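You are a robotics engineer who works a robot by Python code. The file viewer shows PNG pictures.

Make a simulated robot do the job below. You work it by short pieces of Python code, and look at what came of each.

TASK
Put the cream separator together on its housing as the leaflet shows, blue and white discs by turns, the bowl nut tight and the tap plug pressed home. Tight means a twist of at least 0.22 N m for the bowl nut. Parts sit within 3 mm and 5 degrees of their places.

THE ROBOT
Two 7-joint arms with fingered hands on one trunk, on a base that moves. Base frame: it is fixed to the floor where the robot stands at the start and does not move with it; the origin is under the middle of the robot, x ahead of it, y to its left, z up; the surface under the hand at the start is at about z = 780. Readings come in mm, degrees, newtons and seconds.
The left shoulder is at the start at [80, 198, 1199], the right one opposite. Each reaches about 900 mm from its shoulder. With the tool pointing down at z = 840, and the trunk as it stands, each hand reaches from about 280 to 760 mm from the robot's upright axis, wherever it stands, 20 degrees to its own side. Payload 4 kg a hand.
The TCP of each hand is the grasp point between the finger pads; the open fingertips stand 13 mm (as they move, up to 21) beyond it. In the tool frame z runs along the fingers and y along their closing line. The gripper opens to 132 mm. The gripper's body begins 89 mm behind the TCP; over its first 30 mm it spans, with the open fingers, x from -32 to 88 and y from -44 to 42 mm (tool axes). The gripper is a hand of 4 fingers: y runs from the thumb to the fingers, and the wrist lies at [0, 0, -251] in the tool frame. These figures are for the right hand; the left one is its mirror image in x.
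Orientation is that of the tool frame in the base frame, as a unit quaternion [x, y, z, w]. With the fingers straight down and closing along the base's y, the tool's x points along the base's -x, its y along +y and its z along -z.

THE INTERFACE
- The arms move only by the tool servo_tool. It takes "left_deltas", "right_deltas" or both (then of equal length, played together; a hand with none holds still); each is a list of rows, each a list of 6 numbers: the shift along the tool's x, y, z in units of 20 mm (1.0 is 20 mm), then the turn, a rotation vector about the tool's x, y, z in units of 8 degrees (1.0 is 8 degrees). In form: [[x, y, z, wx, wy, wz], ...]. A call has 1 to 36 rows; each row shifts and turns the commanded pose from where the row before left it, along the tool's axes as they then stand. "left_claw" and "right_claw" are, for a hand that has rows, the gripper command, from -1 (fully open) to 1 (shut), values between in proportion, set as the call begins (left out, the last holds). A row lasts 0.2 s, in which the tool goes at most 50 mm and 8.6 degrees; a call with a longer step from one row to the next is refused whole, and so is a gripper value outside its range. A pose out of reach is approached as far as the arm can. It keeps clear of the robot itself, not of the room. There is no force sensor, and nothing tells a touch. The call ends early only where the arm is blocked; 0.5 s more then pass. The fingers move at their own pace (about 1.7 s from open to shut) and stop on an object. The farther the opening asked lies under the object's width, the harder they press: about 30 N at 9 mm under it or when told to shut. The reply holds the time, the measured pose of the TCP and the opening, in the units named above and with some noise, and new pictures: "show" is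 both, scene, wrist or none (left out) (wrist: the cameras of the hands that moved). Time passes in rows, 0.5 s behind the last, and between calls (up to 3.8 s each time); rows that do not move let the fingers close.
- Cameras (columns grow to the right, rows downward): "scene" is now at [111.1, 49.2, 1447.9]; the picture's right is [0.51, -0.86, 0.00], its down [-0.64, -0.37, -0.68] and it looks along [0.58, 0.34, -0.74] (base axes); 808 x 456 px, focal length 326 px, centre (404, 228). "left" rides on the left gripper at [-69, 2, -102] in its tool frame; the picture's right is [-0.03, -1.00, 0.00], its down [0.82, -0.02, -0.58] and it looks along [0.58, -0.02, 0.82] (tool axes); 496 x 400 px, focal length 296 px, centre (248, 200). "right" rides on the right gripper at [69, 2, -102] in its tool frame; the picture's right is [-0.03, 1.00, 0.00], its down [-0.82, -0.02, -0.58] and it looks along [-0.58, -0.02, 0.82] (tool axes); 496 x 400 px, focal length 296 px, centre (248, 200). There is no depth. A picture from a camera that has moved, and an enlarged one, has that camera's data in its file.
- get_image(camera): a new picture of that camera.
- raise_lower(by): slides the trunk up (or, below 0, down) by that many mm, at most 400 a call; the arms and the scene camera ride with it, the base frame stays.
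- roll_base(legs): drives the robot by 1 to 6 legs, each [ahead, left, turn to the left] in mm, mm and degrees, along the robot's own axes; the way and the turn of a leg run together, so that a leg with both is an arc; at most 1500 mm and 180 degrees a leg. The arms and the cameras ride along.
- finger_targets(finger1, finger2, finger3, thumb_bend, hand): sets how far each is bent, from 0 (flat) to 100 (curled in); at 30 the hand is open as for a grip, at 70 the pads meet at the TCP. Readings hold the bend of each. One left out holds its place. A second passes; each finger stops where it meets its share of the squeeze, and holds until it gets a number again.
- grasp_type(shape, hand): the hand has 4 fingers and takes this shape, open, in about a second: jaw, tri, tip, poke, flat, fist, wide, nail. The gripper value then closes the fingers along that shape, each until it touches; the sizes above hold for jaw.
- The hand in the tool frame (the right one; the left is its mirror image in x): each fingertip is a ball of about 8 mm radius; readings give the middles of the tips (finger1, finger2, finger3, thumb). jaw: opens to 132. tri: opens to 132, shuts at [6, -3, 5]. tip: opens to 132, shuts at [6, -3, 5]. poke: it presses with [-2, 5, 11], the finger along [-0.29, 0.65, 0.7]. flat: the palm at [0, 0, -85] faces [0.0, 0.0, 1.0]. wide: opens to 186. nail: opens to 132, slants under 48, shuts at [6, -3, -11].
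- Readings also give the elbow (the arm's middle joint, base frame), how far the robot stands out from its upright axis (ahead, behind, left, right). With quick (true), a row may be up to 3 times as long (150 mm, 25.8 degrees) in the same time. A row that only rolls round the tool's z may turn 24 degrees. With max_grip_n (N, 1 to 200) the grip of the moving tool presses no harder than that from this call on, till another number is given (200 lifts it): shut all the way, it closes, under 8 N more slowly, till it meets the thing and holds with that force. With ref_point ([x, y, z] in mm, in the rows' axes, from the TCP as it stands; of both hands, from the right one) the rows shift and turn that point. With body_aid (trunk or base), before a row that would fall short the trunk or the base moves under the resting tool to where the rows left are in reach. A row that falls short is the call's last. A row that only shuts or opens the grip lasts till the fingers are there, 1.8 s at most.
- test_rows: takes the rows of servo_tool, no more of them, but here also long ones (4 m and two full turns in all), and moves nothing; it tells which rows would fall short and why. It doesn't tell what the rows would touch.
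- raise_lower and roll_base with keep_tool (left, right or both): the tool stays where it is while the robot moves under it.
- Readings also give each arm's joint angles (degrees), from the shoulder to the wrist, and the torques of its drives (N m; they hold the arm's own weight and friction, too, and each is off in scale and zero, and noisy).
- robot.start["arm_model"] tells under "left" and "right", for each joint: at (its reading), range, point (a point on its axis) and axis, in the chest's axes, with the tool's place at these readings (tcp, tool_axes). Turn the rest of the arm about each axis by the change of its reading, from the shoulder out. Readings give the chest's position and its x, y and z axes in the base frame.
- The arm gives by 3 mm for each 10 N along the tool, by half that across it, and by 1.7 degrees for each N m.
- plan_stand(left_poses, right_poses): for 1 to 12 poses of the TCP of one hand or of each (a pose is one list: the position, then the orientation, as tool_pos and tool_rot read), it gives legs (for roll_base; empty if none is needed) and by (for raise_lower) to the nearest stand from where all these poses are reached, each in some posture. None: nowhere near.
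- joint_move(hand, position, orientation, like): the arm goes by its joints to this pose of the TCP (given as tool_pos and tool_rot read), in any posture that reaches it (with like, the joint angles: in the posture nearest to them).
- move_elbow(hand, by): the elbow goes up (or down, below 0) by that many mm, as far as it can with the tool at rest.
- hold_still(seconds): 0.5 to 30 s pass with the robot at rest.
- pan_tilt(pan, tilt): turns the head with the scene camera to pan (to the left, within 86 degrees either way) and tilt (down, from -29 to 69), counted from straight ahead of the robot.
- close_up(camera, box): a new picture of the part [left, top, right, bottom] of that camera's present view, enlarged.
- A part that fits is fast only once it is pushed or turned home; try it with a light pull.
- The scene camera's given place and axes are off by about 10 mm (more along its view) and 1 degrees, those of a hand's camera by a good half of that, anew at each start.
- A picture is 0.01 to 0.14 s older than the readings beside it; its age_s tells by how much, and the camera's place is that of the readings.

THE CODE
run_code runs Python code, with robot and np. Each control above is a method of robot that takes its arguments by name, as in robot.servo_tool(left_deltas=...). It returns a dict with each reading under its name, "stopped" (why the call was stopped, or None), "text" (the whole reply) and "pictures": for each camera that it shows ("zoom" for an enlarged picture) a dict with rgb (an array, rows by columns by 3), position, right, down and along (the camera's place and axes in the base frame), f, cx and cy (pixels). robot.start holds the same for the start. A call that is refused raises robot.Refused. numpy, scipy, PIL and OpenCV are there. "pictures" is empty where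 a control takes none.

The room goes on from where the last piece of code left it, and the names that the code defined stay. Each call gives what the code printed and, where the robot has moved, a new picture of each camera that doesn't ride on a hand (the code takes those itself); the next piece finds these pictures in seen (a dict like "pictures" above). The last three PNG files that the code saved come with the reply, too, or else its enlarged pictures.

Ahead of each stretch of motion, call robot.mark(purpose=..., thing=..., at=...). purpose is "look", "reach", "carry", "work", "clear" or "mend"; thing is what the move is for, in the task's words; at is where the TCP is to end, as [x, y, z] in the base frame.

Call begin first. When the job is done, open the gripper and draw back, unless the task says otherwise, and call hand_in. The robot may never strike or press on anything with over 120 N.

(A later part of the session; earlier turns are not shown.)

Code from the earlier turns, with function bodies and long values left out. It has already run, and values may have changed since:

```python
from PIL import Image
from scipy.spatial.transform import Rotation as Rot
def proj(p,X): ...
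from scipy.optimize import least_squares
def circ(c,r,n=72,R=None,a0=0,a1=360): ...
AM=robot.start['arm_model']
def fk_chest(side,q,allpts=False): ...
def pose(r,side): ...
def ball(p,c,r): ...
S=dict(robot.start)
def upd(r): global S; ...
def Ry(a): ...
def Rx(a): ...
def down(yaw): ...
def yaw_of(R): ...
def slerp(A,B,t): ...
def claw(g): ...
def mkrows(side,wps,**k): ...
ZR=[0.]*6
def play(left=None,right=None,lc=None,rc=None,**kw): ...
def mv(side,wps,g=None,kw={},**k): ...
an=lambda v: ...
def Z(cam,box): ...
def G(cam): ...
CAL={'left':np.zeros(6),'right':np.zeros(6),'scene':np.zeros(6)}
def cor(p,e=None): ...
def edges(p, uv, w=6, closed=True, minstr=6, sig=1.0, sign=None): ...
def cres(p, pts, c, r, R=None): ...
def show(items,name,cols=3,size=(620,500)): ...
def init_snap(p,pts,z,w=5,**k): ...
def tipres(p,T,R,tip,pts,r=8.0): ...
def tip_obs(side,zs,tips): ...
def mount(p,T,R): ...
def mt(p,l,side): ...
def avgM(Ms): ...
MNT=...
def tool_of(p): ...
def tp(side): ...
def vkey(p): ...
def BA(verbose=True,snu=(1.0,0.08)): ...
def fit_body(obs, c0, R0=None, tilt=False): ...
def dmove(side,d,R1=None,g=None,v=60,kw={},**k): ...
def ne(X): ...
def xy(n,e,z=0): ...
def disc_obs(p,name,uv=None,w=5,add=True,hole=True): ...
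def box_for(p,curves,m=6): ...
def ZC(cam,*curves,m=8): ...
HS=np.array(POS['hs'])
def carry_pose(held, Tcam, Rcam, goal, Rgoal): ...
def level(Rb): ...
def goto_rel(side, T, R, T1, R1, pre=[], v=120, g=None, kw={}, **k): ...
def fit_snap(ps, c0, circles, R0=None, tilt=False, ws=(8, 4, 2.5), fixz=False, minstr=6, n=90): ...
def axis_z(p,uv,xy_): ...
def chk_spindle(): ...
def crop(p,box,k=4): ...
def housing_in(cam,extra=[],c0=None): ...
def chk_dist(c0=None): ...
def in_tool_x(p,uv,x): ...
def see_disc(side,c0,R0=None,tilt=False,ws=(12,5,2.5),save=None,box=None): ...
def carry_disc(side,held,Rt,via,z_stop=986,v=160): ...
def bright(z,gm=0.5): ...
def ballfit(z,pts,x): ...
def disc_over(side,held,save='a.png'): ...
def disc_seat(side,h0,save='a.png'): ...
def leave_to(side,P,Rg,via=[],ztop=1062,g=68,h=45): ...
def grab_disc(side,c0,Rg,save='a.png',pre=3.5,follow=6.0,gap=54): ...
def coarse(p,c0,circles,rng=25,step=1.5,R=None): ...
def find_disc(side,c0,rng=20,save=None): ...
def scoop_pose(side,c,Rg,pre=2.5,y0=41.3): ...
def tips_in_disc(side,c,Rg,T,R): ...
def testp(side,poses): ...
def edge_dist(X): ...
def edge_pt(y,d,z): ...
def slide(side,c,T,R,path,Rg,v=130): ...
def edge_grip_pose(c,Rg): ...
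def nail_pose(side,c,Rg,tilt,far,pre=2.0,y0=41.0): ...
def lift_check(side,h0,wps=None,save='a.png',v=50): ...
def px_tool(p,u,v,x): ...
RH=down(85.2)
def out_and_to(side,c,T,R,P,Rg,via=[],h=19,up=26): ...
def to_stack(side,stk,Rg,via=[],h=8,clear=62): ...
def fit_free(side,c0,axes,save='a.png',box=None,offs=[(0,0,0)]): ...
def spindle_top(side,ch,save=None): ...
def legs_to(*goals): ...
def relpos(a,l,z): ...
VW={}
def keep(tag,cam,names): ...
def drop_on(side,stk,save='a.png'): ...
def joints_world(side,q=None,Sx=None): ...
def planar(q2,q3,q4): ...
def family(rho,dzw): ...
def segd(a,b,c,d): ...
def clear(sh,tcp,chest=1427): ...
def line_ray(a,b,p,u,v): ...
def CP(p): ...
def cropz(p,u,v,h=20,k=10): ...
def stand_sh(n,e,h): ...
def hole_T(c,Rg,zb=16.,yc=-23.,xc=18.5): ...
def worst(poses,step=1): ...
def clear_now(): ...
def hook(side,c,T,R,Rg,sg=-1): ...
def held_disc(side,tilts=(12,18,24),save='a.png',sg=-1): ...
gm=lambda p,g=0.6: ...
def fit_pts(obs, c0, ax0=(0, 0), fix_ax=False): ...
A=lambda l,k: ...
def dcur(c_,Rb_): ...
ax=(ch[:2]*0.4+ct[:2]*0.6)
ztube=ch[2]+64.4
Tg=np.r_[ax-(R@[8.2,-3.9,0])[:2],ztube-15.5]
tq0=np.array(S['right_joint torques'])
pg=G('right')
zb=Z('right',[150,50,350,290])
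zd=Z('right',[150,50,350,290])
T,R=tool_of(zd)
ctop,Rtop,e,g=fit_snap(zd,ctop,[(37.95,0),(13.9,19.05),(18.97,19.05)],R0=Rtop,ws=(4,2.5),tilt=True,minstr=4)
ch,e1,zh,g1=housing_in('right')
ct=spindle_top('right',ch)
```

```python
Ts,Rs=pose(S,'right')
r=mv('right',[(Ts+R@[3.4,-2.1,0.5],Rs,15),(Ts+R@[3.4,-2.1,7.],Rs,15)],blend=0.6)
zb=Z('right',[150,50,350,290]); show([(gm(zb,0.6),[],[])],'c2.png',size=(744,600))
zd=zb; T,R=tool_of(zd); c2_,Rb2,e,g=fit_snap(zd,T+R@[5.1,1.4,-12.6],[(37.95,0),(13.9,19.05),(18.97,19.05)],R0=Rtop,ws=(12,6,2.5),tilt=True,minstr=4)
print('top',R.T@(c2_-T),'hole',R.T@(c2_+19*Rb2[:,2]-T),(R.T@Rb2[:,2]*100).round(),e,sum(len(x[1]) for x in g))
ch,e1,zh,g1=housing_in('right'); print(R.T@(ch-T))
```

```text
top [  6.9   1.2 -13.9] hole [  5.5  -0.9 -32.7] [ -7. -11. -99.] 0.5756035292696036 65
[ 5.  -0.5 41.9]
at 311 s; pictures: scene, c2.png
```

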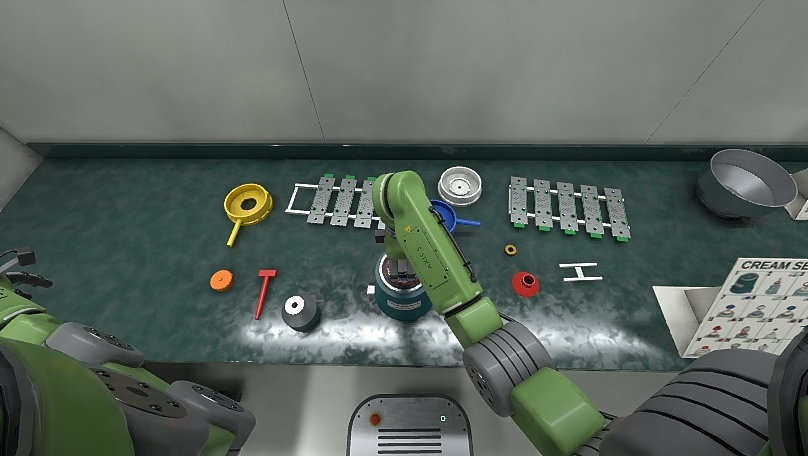

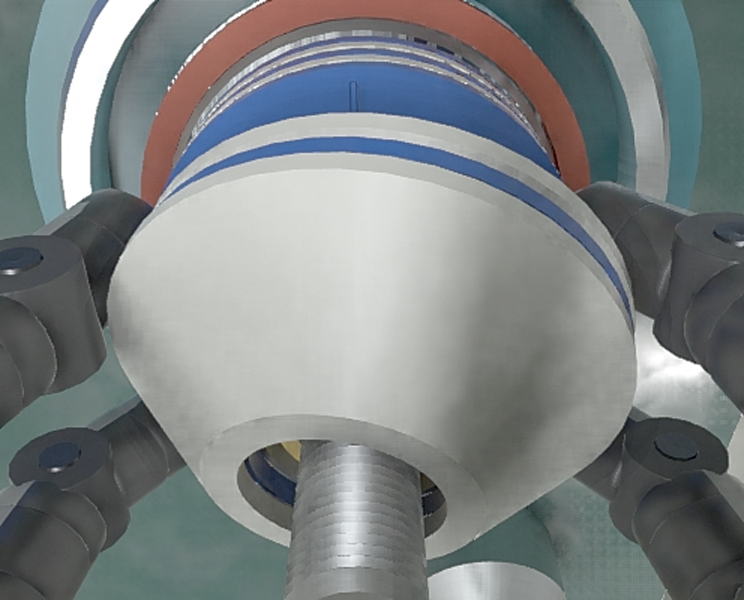

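```python
ctop,Rtop,e=fit_pts([(zd,A([(360,168),(250,178),(160,215),(118,260),(107,305),(125,370),(480,197),(560,250),(620,320),(637,370),(620,430)],1.5),37.95,0),(zd,A([(330,414),(200,475),(260,423),(420,432),(485,510)],1.5),18.97,19.05),(zd,A([(320,439),(237,480),(446,505),(265,448),(410,462),(270,525)],1.5),13.9,19.05)],T+R@[5,1,-14],(1,1))
ctop,Rtop,e,g=fit_snap(zd,ctop,[(37.95,0),(13.9,19.05),(18.97,19.05)],R0=Rtop,ws=(4,2.5),tilt=True,minstr=4); show([(zd,[x[1] for x in g],[])],'c1.png',size=(992,800))
print('top',R.T@(ctop-T),'hole',R.T@(ctop+19*Rtop[:,2]-T),'low hole',R.T@(ctop+(17.8-8.6)*Rtop[:,2]-T),(R.T@Rtop[:,2]*100).round(),np.degrees(np.arccos(Rtop[2,2])),e)
print(np.array([Rtop.T@(T+R@f-ctop) for f in np.array(S['right_fingertips'])]))
zc=Z('scene',[370,235,440,300]); zb=Z('right',[200,200,300,290]); show([(gm(zc),[],[]),(gm(zb,0.5),[],[])],'c2.png',size=(808,650))
```

```text
top [  4.6   0.  -14.8] hole [ -0.4  -2.9 -32.8] low hole [  2.2  -1.4 -23.5] [-26. -16. -95.] 17.67615382912533 0.1366840145878221
[[-34.3  -4.4 -29.5]
 [-32.   29.3 -18. ]
 [ 41.5  23.7  -6.8]
 [ 41.3 -12.9 -16.1]]
at 311 s; pictures: c1.png, c2.png
```

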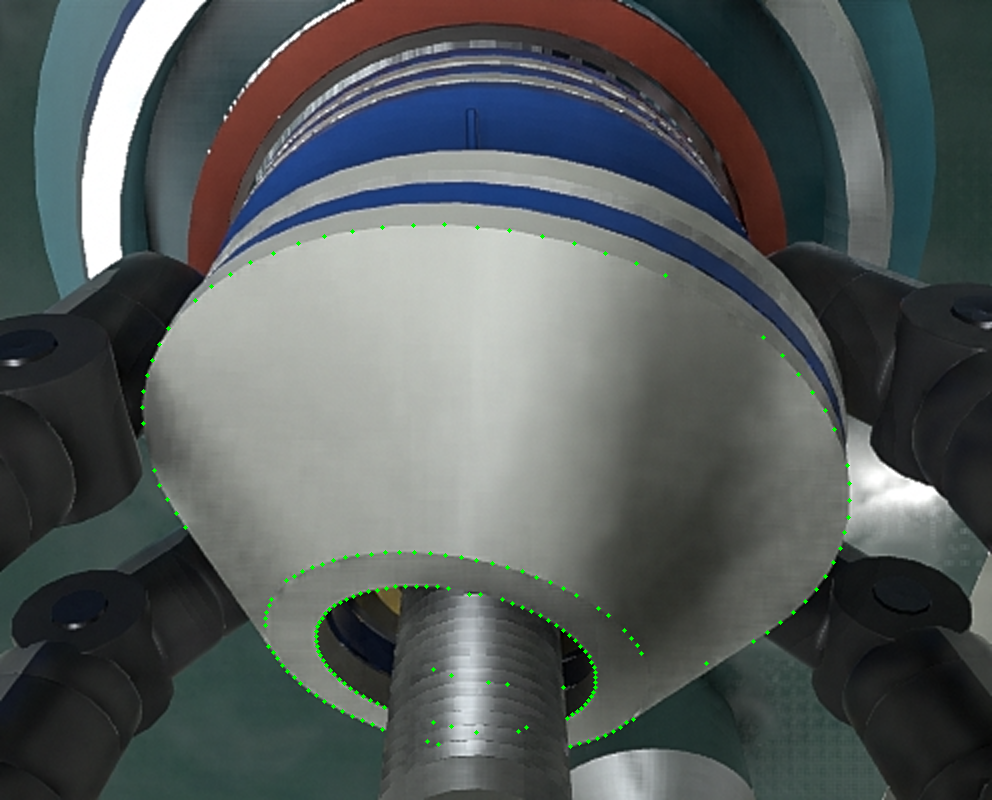

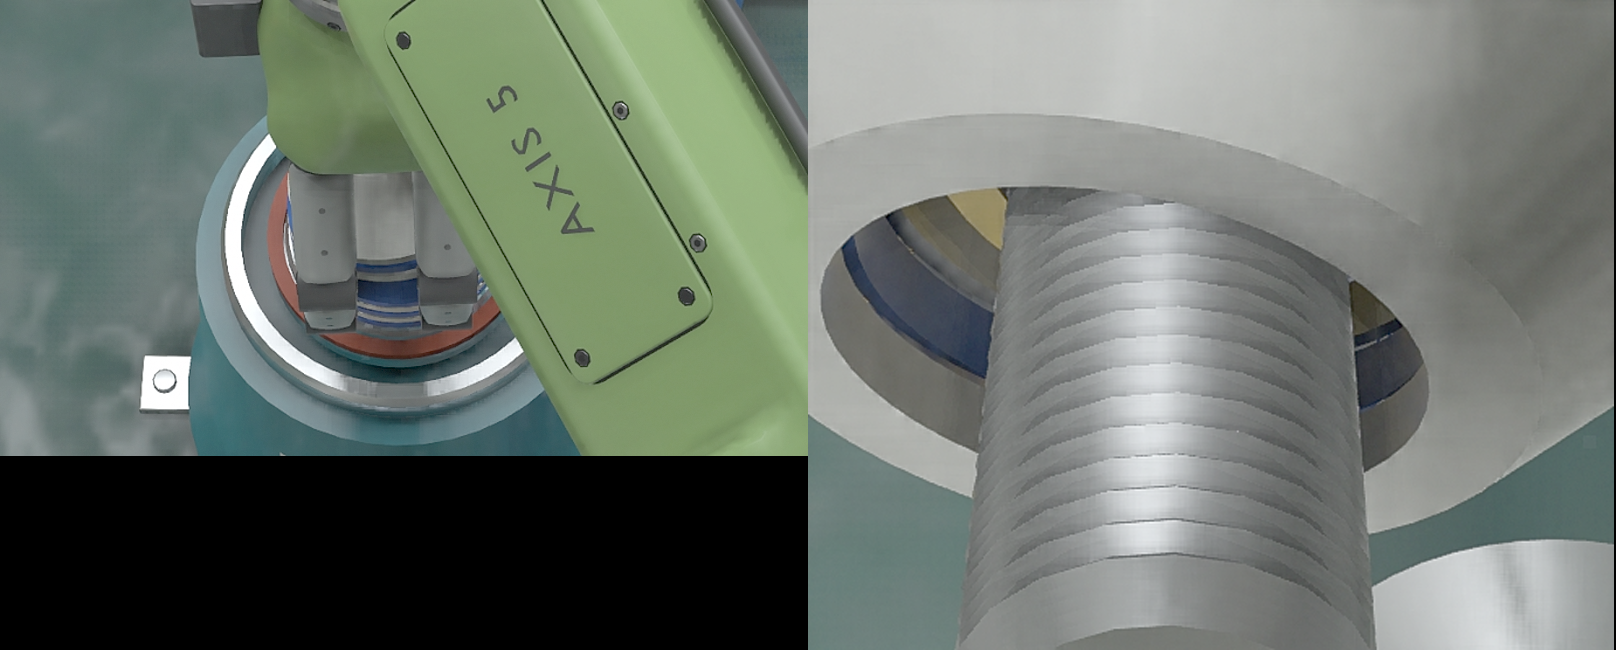

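```python
robot.mark(purpose='mend',thing='stack of three discs',at=list(map(float,T+[0,0,9])))
r=dmove('right',R@[-2,-1,-9],v=20)
def fit_top(side,guess,axes,save='c1.png',box=[150,50,350,290]):
    zd=Z(side,box); T,R=tool_of(zd); best=None
    for g0 in guess:
      for ax in axes:
        R0=R@Rx(ax[0])@Ry(ax[1])@Rx(180)
        try: c,Rb,e,g=fit_snap(zd,T+R@np.array(g0,float),[(37.95,0),(13.9,19.05),(18.97,19.05)],R0=R0,ws=(16,8,4,2.5),tilt=True,minstr=4)
        except Exception as ex: continue
        n=sum(len(x[1]) for x in g); sc=n-200*e
        if best is None or sc>best[0]: best=(sc,c,Rb,e,g,n)
    sc,c,Rb,e,g,n=best
    print('top',R.T@(c-T),'hole',R.T@(c+19*Rb[:,2]-T),'axis',(R.T@Rb[:,2]*100).round(),'tilt',np.degrees(np.arccos(abs(Rb[2,2]))).round(1),'n',n,round(e,2))
    print(np.array([(np.hypot(*(q:=Rb.T@(T+R@f-c))[:2]),q[2]) for f in np.array(S[side+'_fingertips'])]).T)
    if save: show([(zd,[x[1] for x in g],[])],save,size=(992,800))
    return c,Rb,T,R
c,Rb,T,R=fit_top('right',[(5,1,-13),(4,0,-15),(6,1,-11)],[(-10,0),(-10,8),(-10,15),(-5,5),(-10,-5)])
```

```text
top [  6.3   1.1 -11.7] hole [  1.4  -1.2 -30. ] axis [-26. -12. -96.] tilt 16.2 n 185 0.14
[[ 35.   43.9  48.5  42.6]
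 [-24.3 -13.5  -5.1 -15.6]]
at 313 s; pictures: scene, c1.png
```

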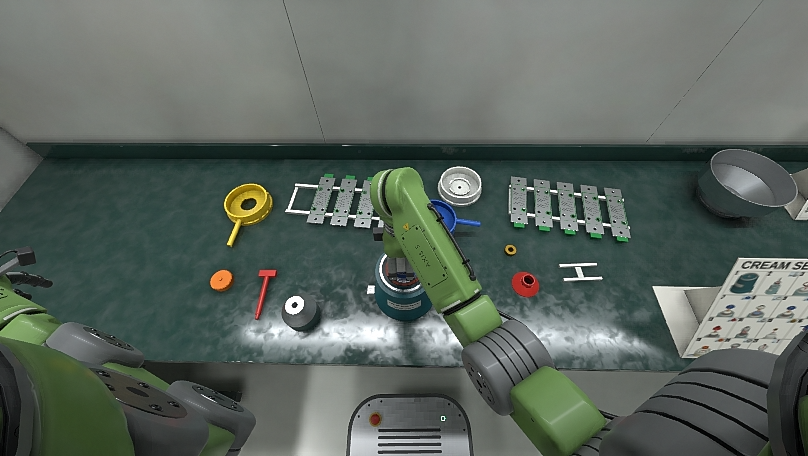

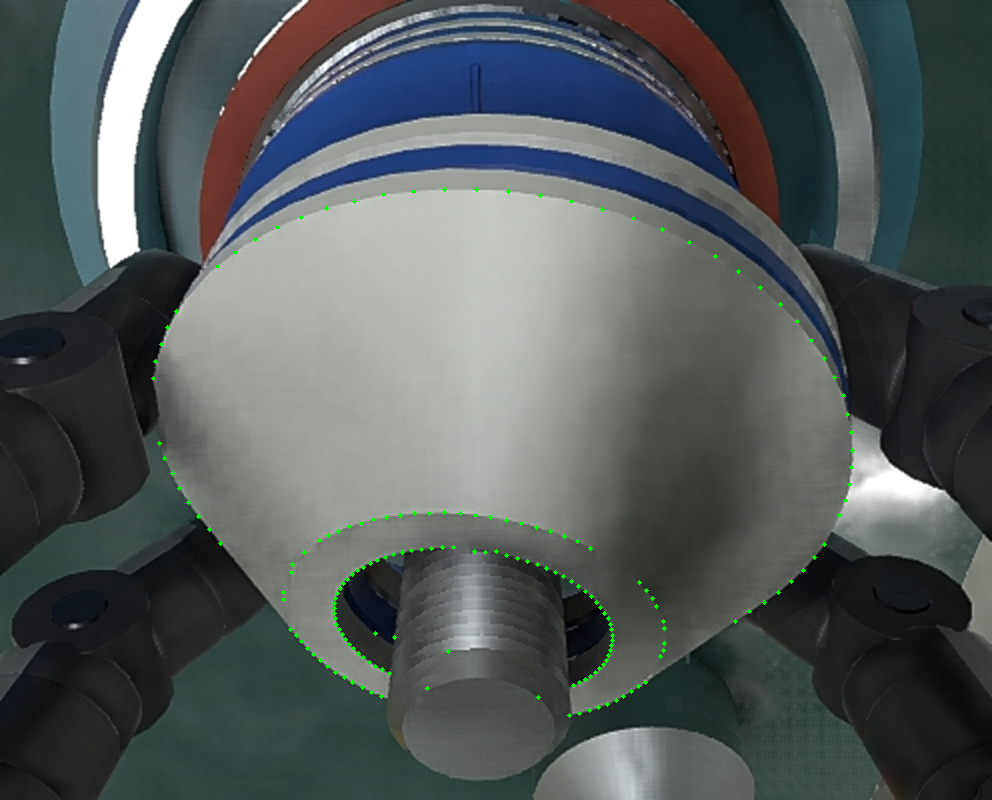

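```python
print(S['right_bend'])
r=upd(robot.finger_targets(finger1=47.5,hand='right')); print(S['right_fingertips'],S['right_bend'])
c,Rb,T,R=fit_top('right',[(6,1,-11),(8,3,-8),(7,2,-5)],[(-7,15),(-3,8),(0,0),(5,-8)])
```

```text
[52.0, 52.0, 52.0, 52.0]
[[17.8, 44.5, 5.2], [-17.5, 36.9, 4.3], [-18.2, -37.7, 4.9], [19.5, -38.7, 5.6]] [48.0, 52.0, 52.0, 51.0]
top [10.6  2.  -7.7] hole [ 12.8   3.1 -26.6] axis [ 12.   6. -99.] tilt 7.8 n 209 0.12
[[ 44.   44.4  47.2  41.3]
 [ -9.5 -13.3 -18.2 -14.5]]
at 314 s; pictures: scene, c1.png
```

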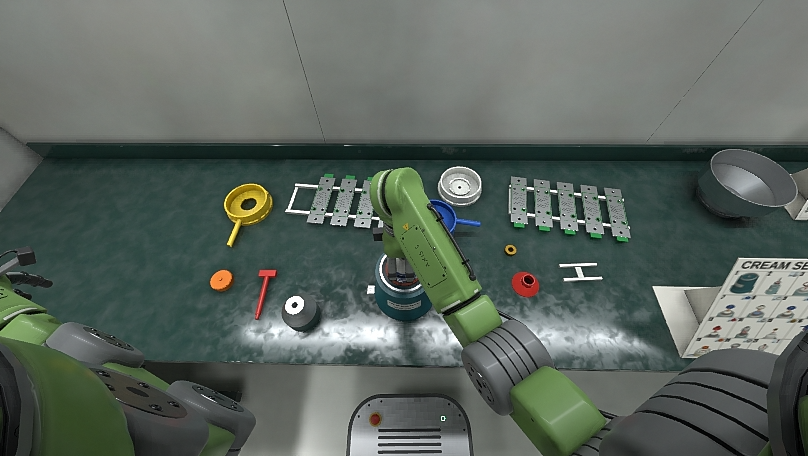

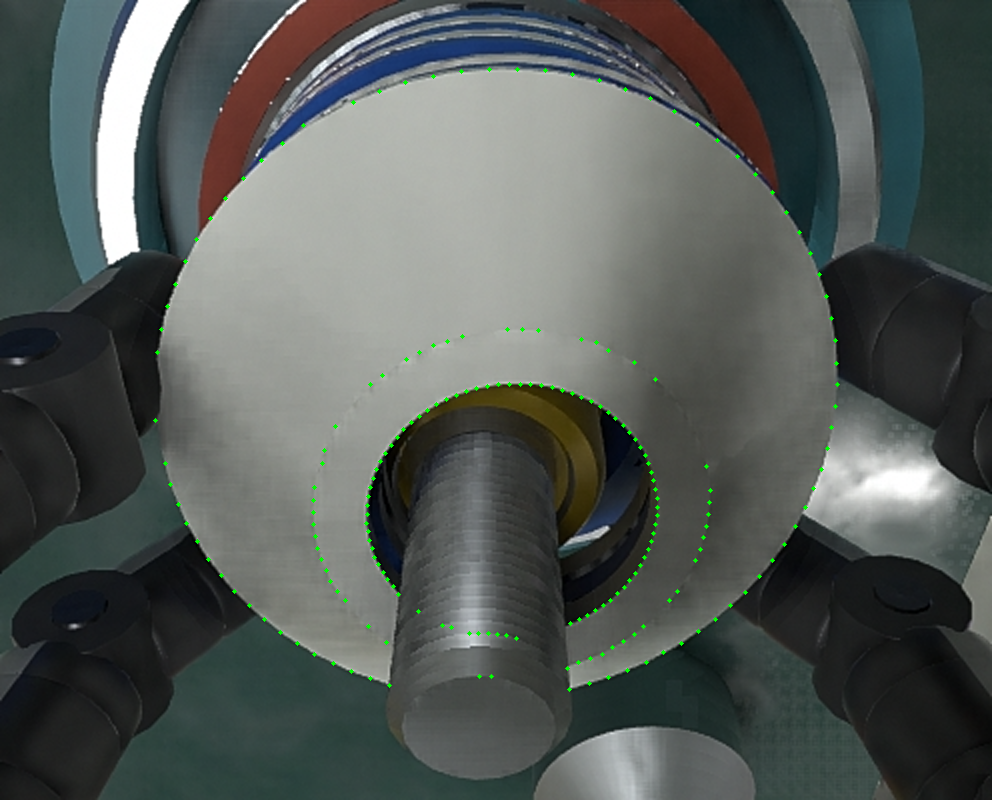

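```python
r=upd(robot.finger_targets(finger1=49.6,hand='right')); print(S['right_fingertips'],S['right_bend'])
c,Rb,T,R=fit_top('right',[(10.6,2,-7.7),(9,1,-9)],[(3,-7),(0,0)])
ch,e1,zh,g1=housing_in('right'); print('housing',R.T@(ch-T))
```

```text
[[17.6, 42.5, 4.8], [-17.5, 36.9, 4.3], [-18.2, -37.7, 4.9], [20.0, -39.9, 5.1]] [49.0, 52.0, 52.0, 51.0]
top [ 8.1 -0.5 -6.1] hole [  6.6   0.6 -25. ] axis [  -8.    6. -100.] tilt 5.4 n 197 0.12
[[ 44.5  46.1  45.5  40.2]
 [ -9.1  -6.2 -11.2 -14.4]]
housing [ 8.3 -0.1 50.2]
at 315 s; pictures: scene, c1.png
```

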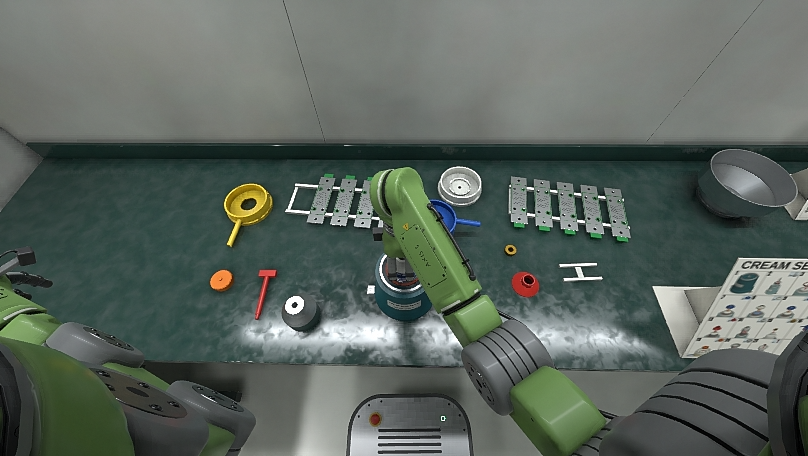

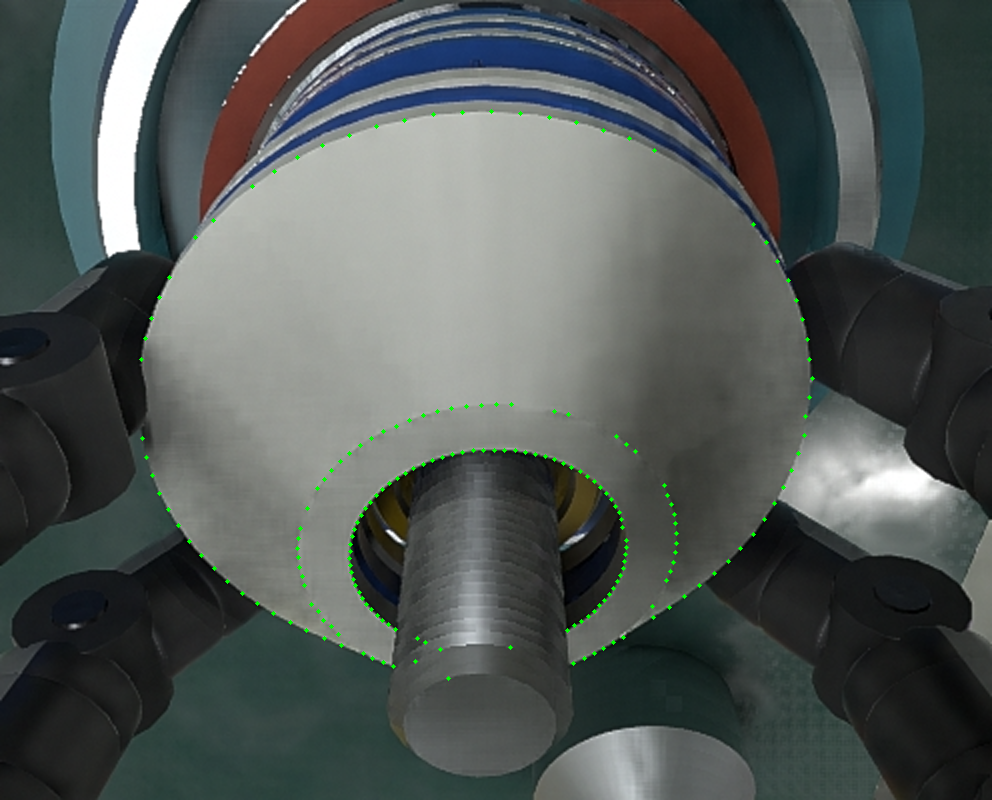

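```python
Ts,Rs=pose(S,'right')
r=mv('right',[(Ts+R@[1.3,0,0.3],Rs,10),(Ts+R@[1.5,0,6.],Rs,12)],blend=0.5); print(S['right_fingertips'])
c,Rb,T,R=fit_top('right',[(7,0,-6),(7,0,-10),(7,0,0),(7,0,4)],[(3,4),(0,0),(6,10)])
ch,e1,zh,g1=housing_in('right'); print('housing',R.T@(ch-T),c-ch)
```

```text
[[17.6, 43.2, 4.3], [-17.5, 36.9, 4.3], [-18.2, -37.7, 4.9], [19.2, -39.4, 5.0]]
top [ 6.5  0.2 -5.1] hole [  4.7   1.2 -23.9] axis [ -9.   6. -99.] tilt 6.1 n 206 0.15
[[ 44.7  44.6  45.2  40.6]
 [ -7.9  -5.   -9.8 -13.4]]
housing [ 6.4 -0.4 44.6] [-0.7 -0.2 49.7]
at 317 s; pictures: scene, c1.png
```

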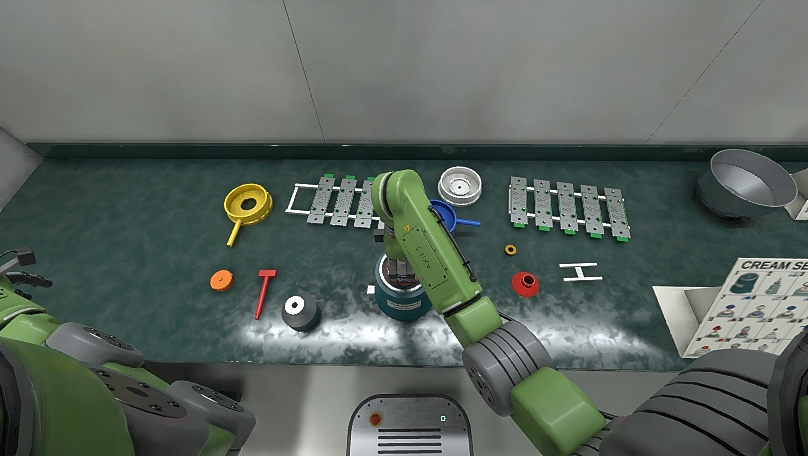

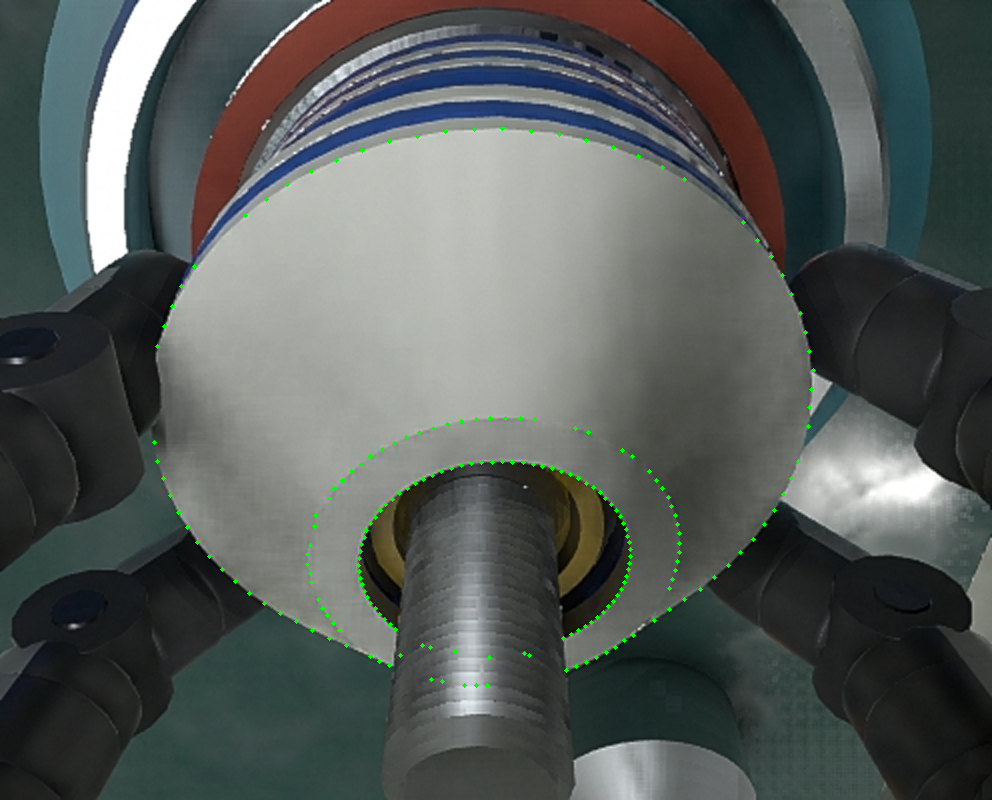

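```python
r=play(right=[ZR,ZR],rc=claw(90)); r=upd(robot.hold_still(seconds=0.5))
print(disc_seat('right',(38,41,44,48)))
zc=Z('right',[150,30,350,190]); show([(gm(zc,0.8),[],[])],'c2.png',size=(992,800))
```

```text
seat [-0.3  0.7 40.9] tilt [-0.2 -0.1] n 165 0.14
[-0.3  0.7 40.9]
at 319 s; pictures: scene, a.png, c2.png
```

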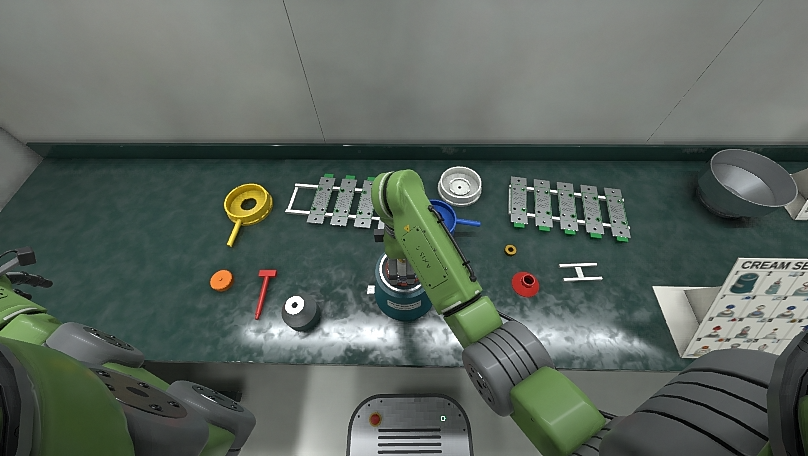

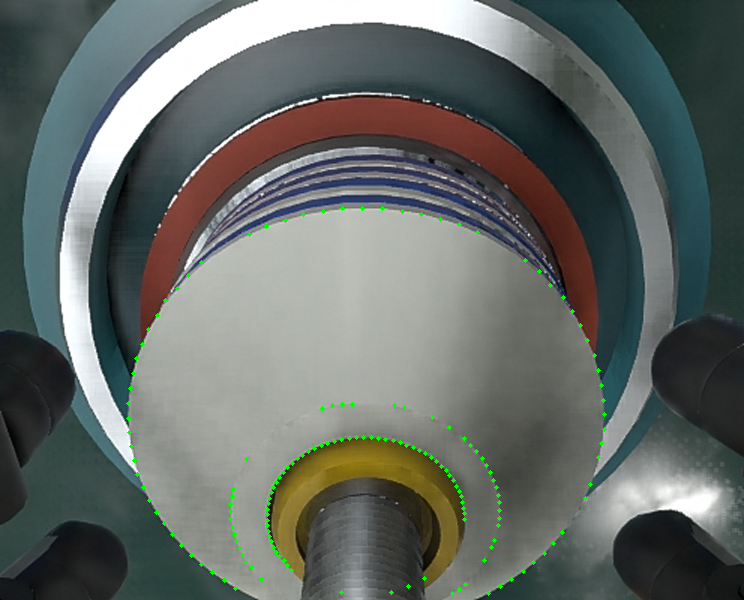

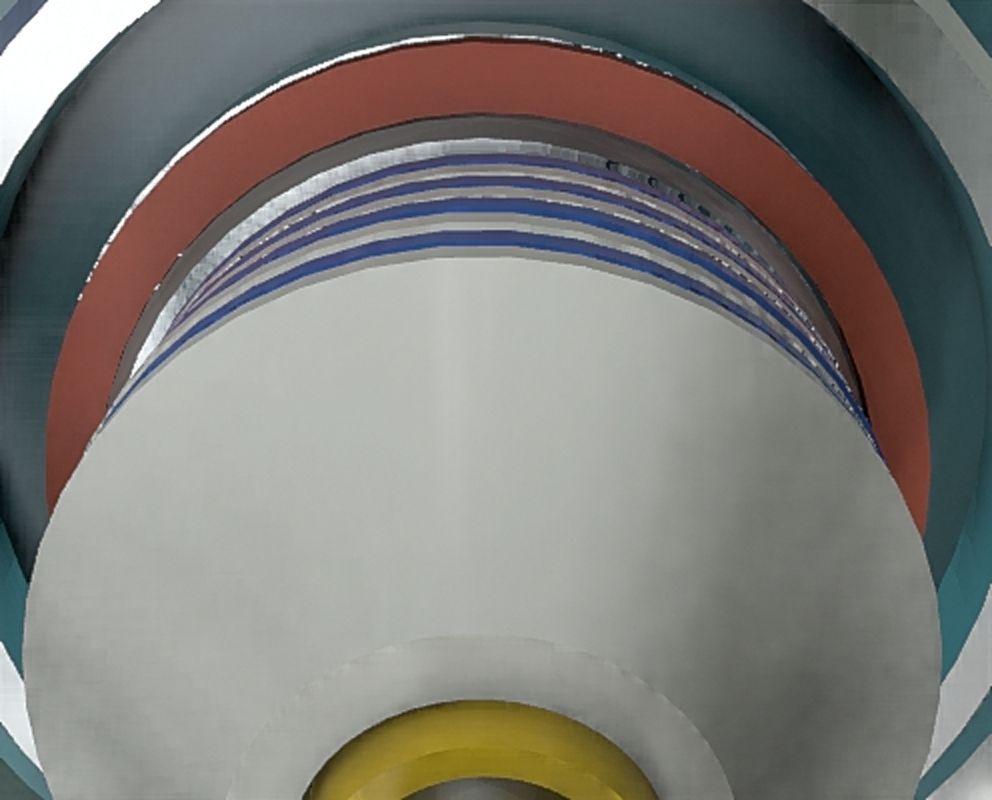

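```python
keep('r2','right',['hood','plug','flo','ysp','bsp'])
show([(gm(VW[(n_,t_)],0.75),[],[]) for n_ in ('red','hood') for t_ in ('s1','s2','s3')],'c1.png',size=(808,456),cols=3)
```

```text
at 319 s; pictures: none, as the robot has not moved
```

```python
show([(gm(VW[(n_,t_)],0.75),[],[]) for n_,t_ in (('red','s1'),('red','s3'),('red','s2'),('nut','s3'))],'c1.png',size=(808,456),cols=2)
show([(gm(VW[(n_,t_)],0.65),[],[]) for n_,t_ in (('hood','s1'),('hood','s3'),('hood','s2'),('hood','r2'))],'c2.png',size=(808,456),cols=2)
```

```text
at 319 s; pictures: c1.png, c2.png
```

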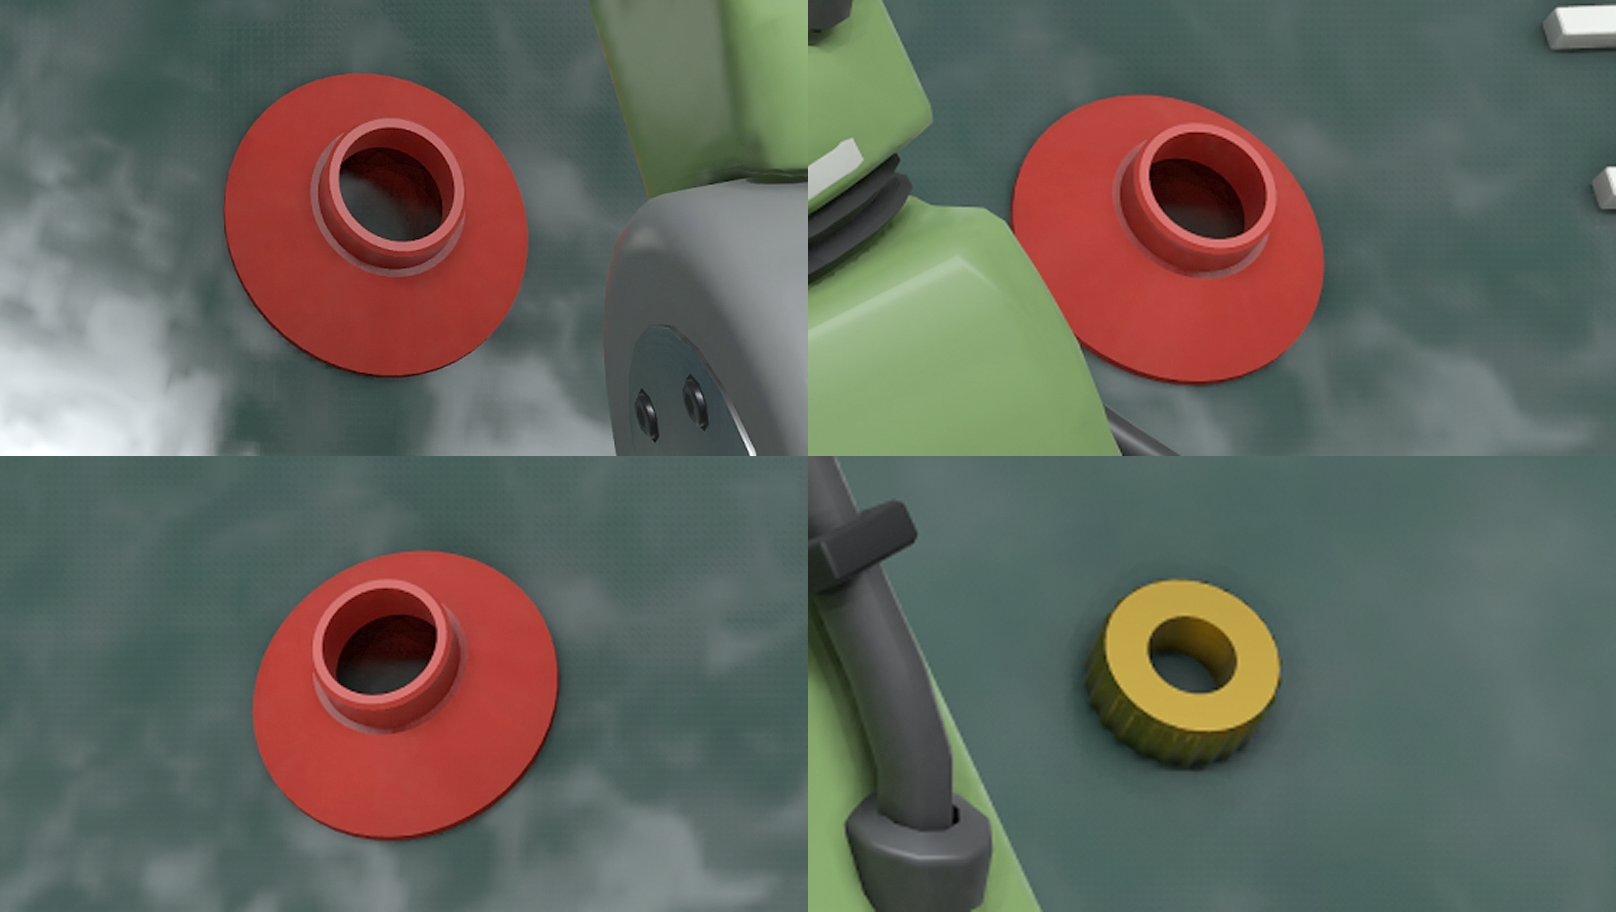

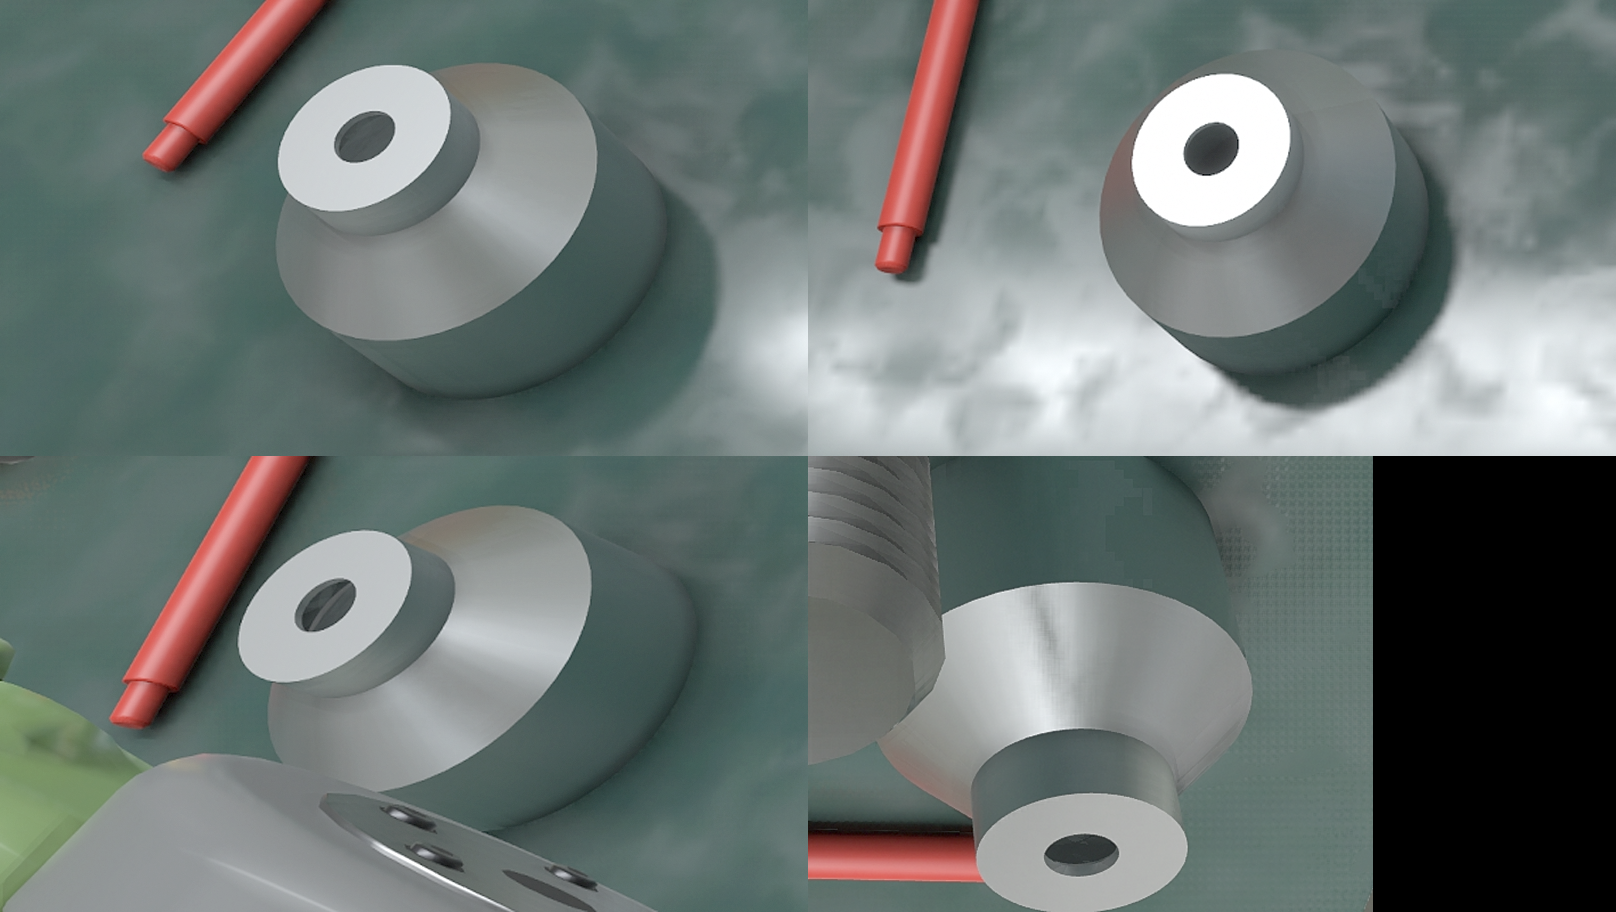

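```python
ZT=779.0
def model_fit(obs,c0,circs,fixh={},refine=True,sv=1.0,ws=(4,2.5)):
    # obs: (pic,name,pts); circs: name->(r,h) guess; h above the bench
    names=list(circs); pics=[]; 
    for o in obs:
        if not any(o[0] is p for p in pics): pics.append(o[0])
    idx=lambda p:[i for i,q in enumerate(pics) if q is p][0]
    qs=[cor(p) for p in pics]; nv=len(pics)
    x=np.r_[c0[:2],np.ravel([circs[n] for n in names]),np.zeros(3*nv)]
    def unpack(x): return x[:2],x[2:2+2*len(names)].reshape(-1,2),x[2+2*len(names):].reshape(-1,3)
    def f(x,obs):
        c,rh,dv=unpack(x); out=[dv.ravel()/sv*2]
        for p,n,pts in obs:
            i=idx(p); r_,h=rh[names.index(n)]; out.append(cres(qs[i],np.array(pts,float),np.r_[c,ZT+h]+dv[i],r_))
        out.append([(rh[names.index(n)][1]-h)*20 for n,h in fixh.items()])
        return np.concatenate(out)
    s=least_squares(f,x,args=(obs,),loss='soft_l1'); x=s.x
    if refine:
        for w in ws:
            c,rh,dv=unpack(x); ob2=[]
            for p,n,pts in obs:
                i=idx(p); r_,h=rh[names.index(n)]; uv=proj(qs[i],circ(np.r_[c,ZT+h]+dv[i],r_,90)); e=edges(qs[i],uv,w,closed=True,minstr=4)
                if len(e):
                    d=np.linalg.norm(e[:,None]-np.array(pts,float)[None],axis=2).min(1); e=e[d<0.25*np.ptp(uv,axis=0).max()]
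                ob2.append((p,n,e if len(e)>3 else pts))
            s=least_squares(f,x,args=(ob2,),loss='cauchy',f_scale=0.6); x=s.x
    c,rh,dv=unpack(x); print('centre',c.round(1),{n:tuple(map(float,v.round(1))) for n,v in zip(names,rh)},'res %.2f'%np.median(np.abs(s.fun)),'dv',dv.round(1).tolist())
    return c,dict(zip(names,rh))
def O(key,name,pts,off=(0,0),k=1.): return (VW[key],name,(np.array(pts,float)-off)/k)
cRed,mRed=model_fit([O(('red','s1'),'rim',[(360,73),(224,210),(528,240),(470,115),(260,115)]),O(('red','s1'),'top',[(390,118),(329,178),(464,192),(400,251)]),O(('red','s1'),'hole',[(390,127),(340,178),(454,192),(402,241)]),O(('red','s1'),'sh',[(311,195),(340,255),(400,276),(450,252)]),
 O(('red','s3'),'rim',[(1140,95),(1013,205),(1324,260),(1050,130)],(808,0)),O(('red','s3'),'top',[(1195,123),(1137,178),(1277,197),(1218,249)],(808,0)),O(('red','s3'),'hole',[(1195,132),(1148,178),(1266,197),(1215,239)],(808,0)),O(('red','s3'),'sh',[(1113,195),(1145,255),(1205,278),(1255,257)],(808,0)),
 O(('red','s2'),'rim',[(425,551),(253,710),(558,675),(300,605),(520,590)],(0,456)),O(('red','s2'),'top',[(388,579),(313,648),(448,632),(372,704)],(0,456)),O(('red','s2'),'hole',[(388,588),(323,648),(437,632),(372,694)],(0,456)),O(('red','s2'),'sh',[(467,648),(445,705),(385,734),(330,716)],(0,456))],
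 (716,815),dict(rim=(38,2.5),top=(16.5,35),hole=(13.9,35),sh=(19,21.5)),fixh=dict(rim=2.5))
kk=456/400
cHood,mHood=model_fit([O(('hood','s1'),'top',[(390,65),(278,168),(450,110),(335,212)]),O(('hood','s1'),'hole',[(372,111),(334,145),(395,130),(355,162)]),O(('hood','s1'),'neck',[(479,145),(440,207),(365,236)]),O(('hood','s1'),'sh',[(495,63),(597,150),(520,283),(385,340),(276,245)]),O(('hood','s1'),'base',[(667,225),(600,350),(480,398)]),
 O(('hood','s3'),'top',[(1225,73),(1132,163),(1291,135),(1195,226)],(808,0)),O(('hood','s3'),'hole',[(1217,122),(1184,154),(1239,144),(1206,175)],(808,0)),O(('hood','s3'),'sh',[(1395,165),(1330,292),(1220,337),(1100,220)],(808,0)),
 O(('hood','s2'),'top',[(365,530),(238,640),(412,570),(283,683)],(0,456)),O(('hood','s2'),'hole',[(338,578),(295,615),(356,595),(312,632)],(0,456)),O(('hood','s2'),'neck',[(455,590),(410,667),(330,698)],(0,456)),O(('hood','s2'),'sh',[(505,506),(591,585),(510,730),(400,787)],(0,456)),O(('hood','s2'),'base',[(698,625),(640,750),(560,808)],(0,456)),
 O(('hood','r2'),'top',[(1085,793),(976,858),(1187,848),(1080,911)],(808,456),kk),O(('hood','r2'),'hole',[(1082,834),(1044,857),(1119,853),(1082,876)],(808,456),kk),O(('hood','r2'),'neck',[(1075,728),(1000,755),(1150,752)],(808,456),kk),O(('hood','r2'),'sh',[(1080,582),(960,607),(1200,617),(1252,690)],(808,456),kk)],
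 (711,1465),dict(top=(24,80),hole=(8.5,80),neck=(24,65),sh=(46,43),base=(46,0)),fixh=dict(base=0))
k1=620/808; k2=1.25
cNut,mNut=model_fit([O(('nut','s3'),'top',[(1180,579),(1105,640),(1280,670),(1205,731)],(808,456)),O(('nut','s3'),'hole',[(1188,616),(1148,650),(1237,660),(1198,693)],(808,456)),
 O(('nut','s1'),'top',[(908,63),(832,130),(1003,148),(925,220)],(620,0),k1),O(('nut','s1'),'hole',[(912,100),(874,136),(961,145),(922,181)],(620,0),k1),
 O(('nut','r1'),'top',[(298,127),(132,300),(401,235),(235,409)],(0,0),k2),O(('nut','r1'),'hole',[(280,200),(197,290),(334,258),(250,345)],(0,0),k2)],(825,828),dict(top=(16,15),hole=(8,15)))
```

```text
centre [719.6 819.4] {'rim': (38.0, 2.5), 'top': (16.2, 34.5), 'hole': (13.9, 34.5), 'sh': (19.0, 21.6)} res 0.10 dv [[0.2, -0.1, -0.0], [-0.0, 0.3, 0.0], [-0.1, -1.2, -0.7]]
centre [ 716.  1451.3] {'top': (23.5, 84.0), 'hole': (8.3, 84.1), 'neck': (23.5, 67.8), 'sh': (45.9, 45.2), 'base': (46.0, -0.0)} res 0.09 dv [[0.2, -0.2, -0.6], [-0.1, 0.2, -0.0], [-0.3, -1.6, 0.0], [1.0, 1.4, -1.6]]
centre [829.5 831.3] {'top': (16.1, 12.0), 'hole': (8.3, 12.0)} res 0.13 dv [[-0.1, -0.0, -0.1], [-0.1, 0.1, -0.0], [0.3, -1.3, 0.1]]
at 319 s; pictures: none, as the robot has not moved
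```

```python
print(CAL); print(MNT)
Tl,Rl=pose(S,'left'); print(Tl,yaw_of(Rl),S['left_joint angles'])
def ik(side,T,R,q0=None):
    C=np.array(S['chest axes']).T; Tc=C.T@(np.array(T)-S['chest position']); Rc=C.T@R
    rg=np.array(AM[side]['range']); q0=np.clip(np.array(S[side+'_joint angles'] if q0 is None else q0,float),rg[:,0]+.1,rg[:,1]-.1)
    def f(q):
        t,r_=fk_chest(side,q); return np.r_[t-Tc,Rot.from_matrix(r_@Rc.T).as_rotvec()*200,(q-q0)*0.01]
    s=least_squares(f,q0,bounds=(rg[:,0],rg[:,1])); return s.x.round(),round(float(np.linalg.norm(s.fun[:6])),1)
for yw in (-50,-95,-140,-185):
    print(yw,ik('left',[*cHood,860],down(yw)),ik('left',[*HS,1030],down(yw)),ik('left',[*HS,1130],down(yw))[1])
```

```text
{'left': array([0., 0., 0., 0., 0., 0.]), 'right': array([ 0.8, -0.5, -1. , -0.4, -0.3, -0.1]), 'scene': array([ 5.5, -1.1, -0.1, -0.2, -0.5,  1. ])}
{'right': (array([  68.7,    2. , -101.7]), array([[-0. , -0.8, -0.6],
       [ 1. , -0. , -0. ],
       [-0. , -0.6,  0.8]])), 'left': (array([ -69.3,    1.7, -102.5]), array([[-0. ,  0.8,  0.6],
       [-1. , -0. , -0. ],
       [-0. , -0.6,  0.8]]))}
[ 671.2 1825.2 1094.8] -50.31145056530102 [65.2, 11.2, 64.8, 36.7, 119.6, 148.4, 101.1]
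-50 (array([ 17., -23.,  37.,  80., 142., 115., 172.]), 0.0) (array([-26.,  -4.,  48.,  74., 106., 164., 172.]), 25.5) 25.4
-95 (array([ 17., -29.,  49.,  71., 144., 111., 129.]), 0.0) (array([-27.,  -9.,  57.,  66., 114., 154., 144.]), 0.0) 0.0
-140 (array([ 17., -31.,  53.,  68., 145., 109.,  85.]), 0.0) (array([-27., -13.,  68.,  57., 122., 146., 106.]), 0.0) 0.0
-185 (array([ 17., -33.,  58.,  64., 146., 107.,  41.]), 0.0) (array([-27., -17.,  76.,  49., 127., 139.,  66.]), 0.0) 0.0
at 319 s; pictures: none, as the robot has not moved
```

```python
Ts,Rs=pose(S,'right'); Tl,Rl=pose(S,'left')
RL=down(-140); TgR=np.r_[cRed,813.]; TgL=np.r_[cHood,859.5]
wr=[(np.r_[Ts[:2],1072],Rs,170),(np.r_[HS[0]-8,HS[1]-150,1040],RH,230),(TgR+[2,25,85],RH,230),(TgR+[0,0,24],RH,100)]
wl=[(TgL+[-10,60,130],slerp(Rl,RL,0.85),200),(TgL+[0,0,32],RL,100)]
Rr=mkrows('right',wr,blend=24); Lr=mkrows('left',wl,blend=40,w=40); n=max(len(Rr),len(Lr))
print(len(Rr),len(Lr),robot.test_rows(right_deltas=Rr+[ZR]*(n-len(Rr)),left_deltas=Lr+[ZR]*(n-len(Lr)))['text'][:100])
robot.mark(purpose='reach',thing='red top disc and hood',at=list(map(float,TgR)))
r=play(left=Lr,right=Rr,lc=claw(58),rc=claw(38))
RED=[(37.95,0),(13.9,32.0),(16.2,32.0)]; HOOD=[(23.5,84.),(8.3,84.),(45.9,45.2)]
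def see(side,c0,circs,rng=0,R0=None,tilt=False,ws=(10,5,2.5),save='a.png',box=None,name='',fixz=False,minstr=5,m=8):
    c0=np.array(c0,float); rm=max(x[0] for x in circs)+m+rng; hs=[x[1] for x in circs]
    zd=ZC(side,circ(c0+[0,0,min(hs)],rm),circ(c0+[0,0,max(hs)],min(rm,circs[int(np.argmax(hs))][0]+m+rng))) if box is None else Z(side,box)
    T,R=tool_of(zd) if side!='scene' else (np.zeros(3),np.eye(3))
    if rng: c0=coarse(zd,c0,circs,rng,1.0)
    c,Rb,e,g=fit_snap(zd,c0,circs,R0=R0,ws=ws,tilt=tilt,minstr=minstr,fixz=fixz)
    print(name,c.round(1),'err %.2f n %d'%(e,sum(len(x[1]) for x in g)),'in tool',(R.T@(c-T)).round(1),'tilt',np.degrees(Rb[:2,2]).round(1))
    if save: show([(zd,[x[1] for x in g],[])],save,size=(744,600))
    see.last=(zd,g); return c,Rb,T,R
c,Rb,T,R=see('right',np.r_[cRed,781.5],RED,rng=6,name='red')
cl,Rbl,Tl,Rl=see('left',np.r_[cHood,779.],HOOD,rng=10,save='b.png',name='hood'); zhl,ghl=see.last
pl=G('left'); show([(gm(pl,0.7),[],[ball(pl,tool_of(pl)[0]+tool_of(pl)[1]@f,8) for f in np.array(S['left_fingertips'])]+[circ([*HS,932],61.25)])],'c1.png',size=(992,800))
```

```text
17 18 every row is in reach
left fingertips at the last pose, as now bent (base frame): [[750.0, 1384.0, 8
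red [719.9 820.  781.2] err 0.09 n 241 in tool [-1.7  1.6 53.3] tilt [0. 0.]
hood [ 712.7 1455.2  779.6] err 0.27 n 236 in tool [ -1.6  -3.9 109.9] tilt [0. 0.]
at 323 s; pictures: scene, a.png, b.png, c1.png
```

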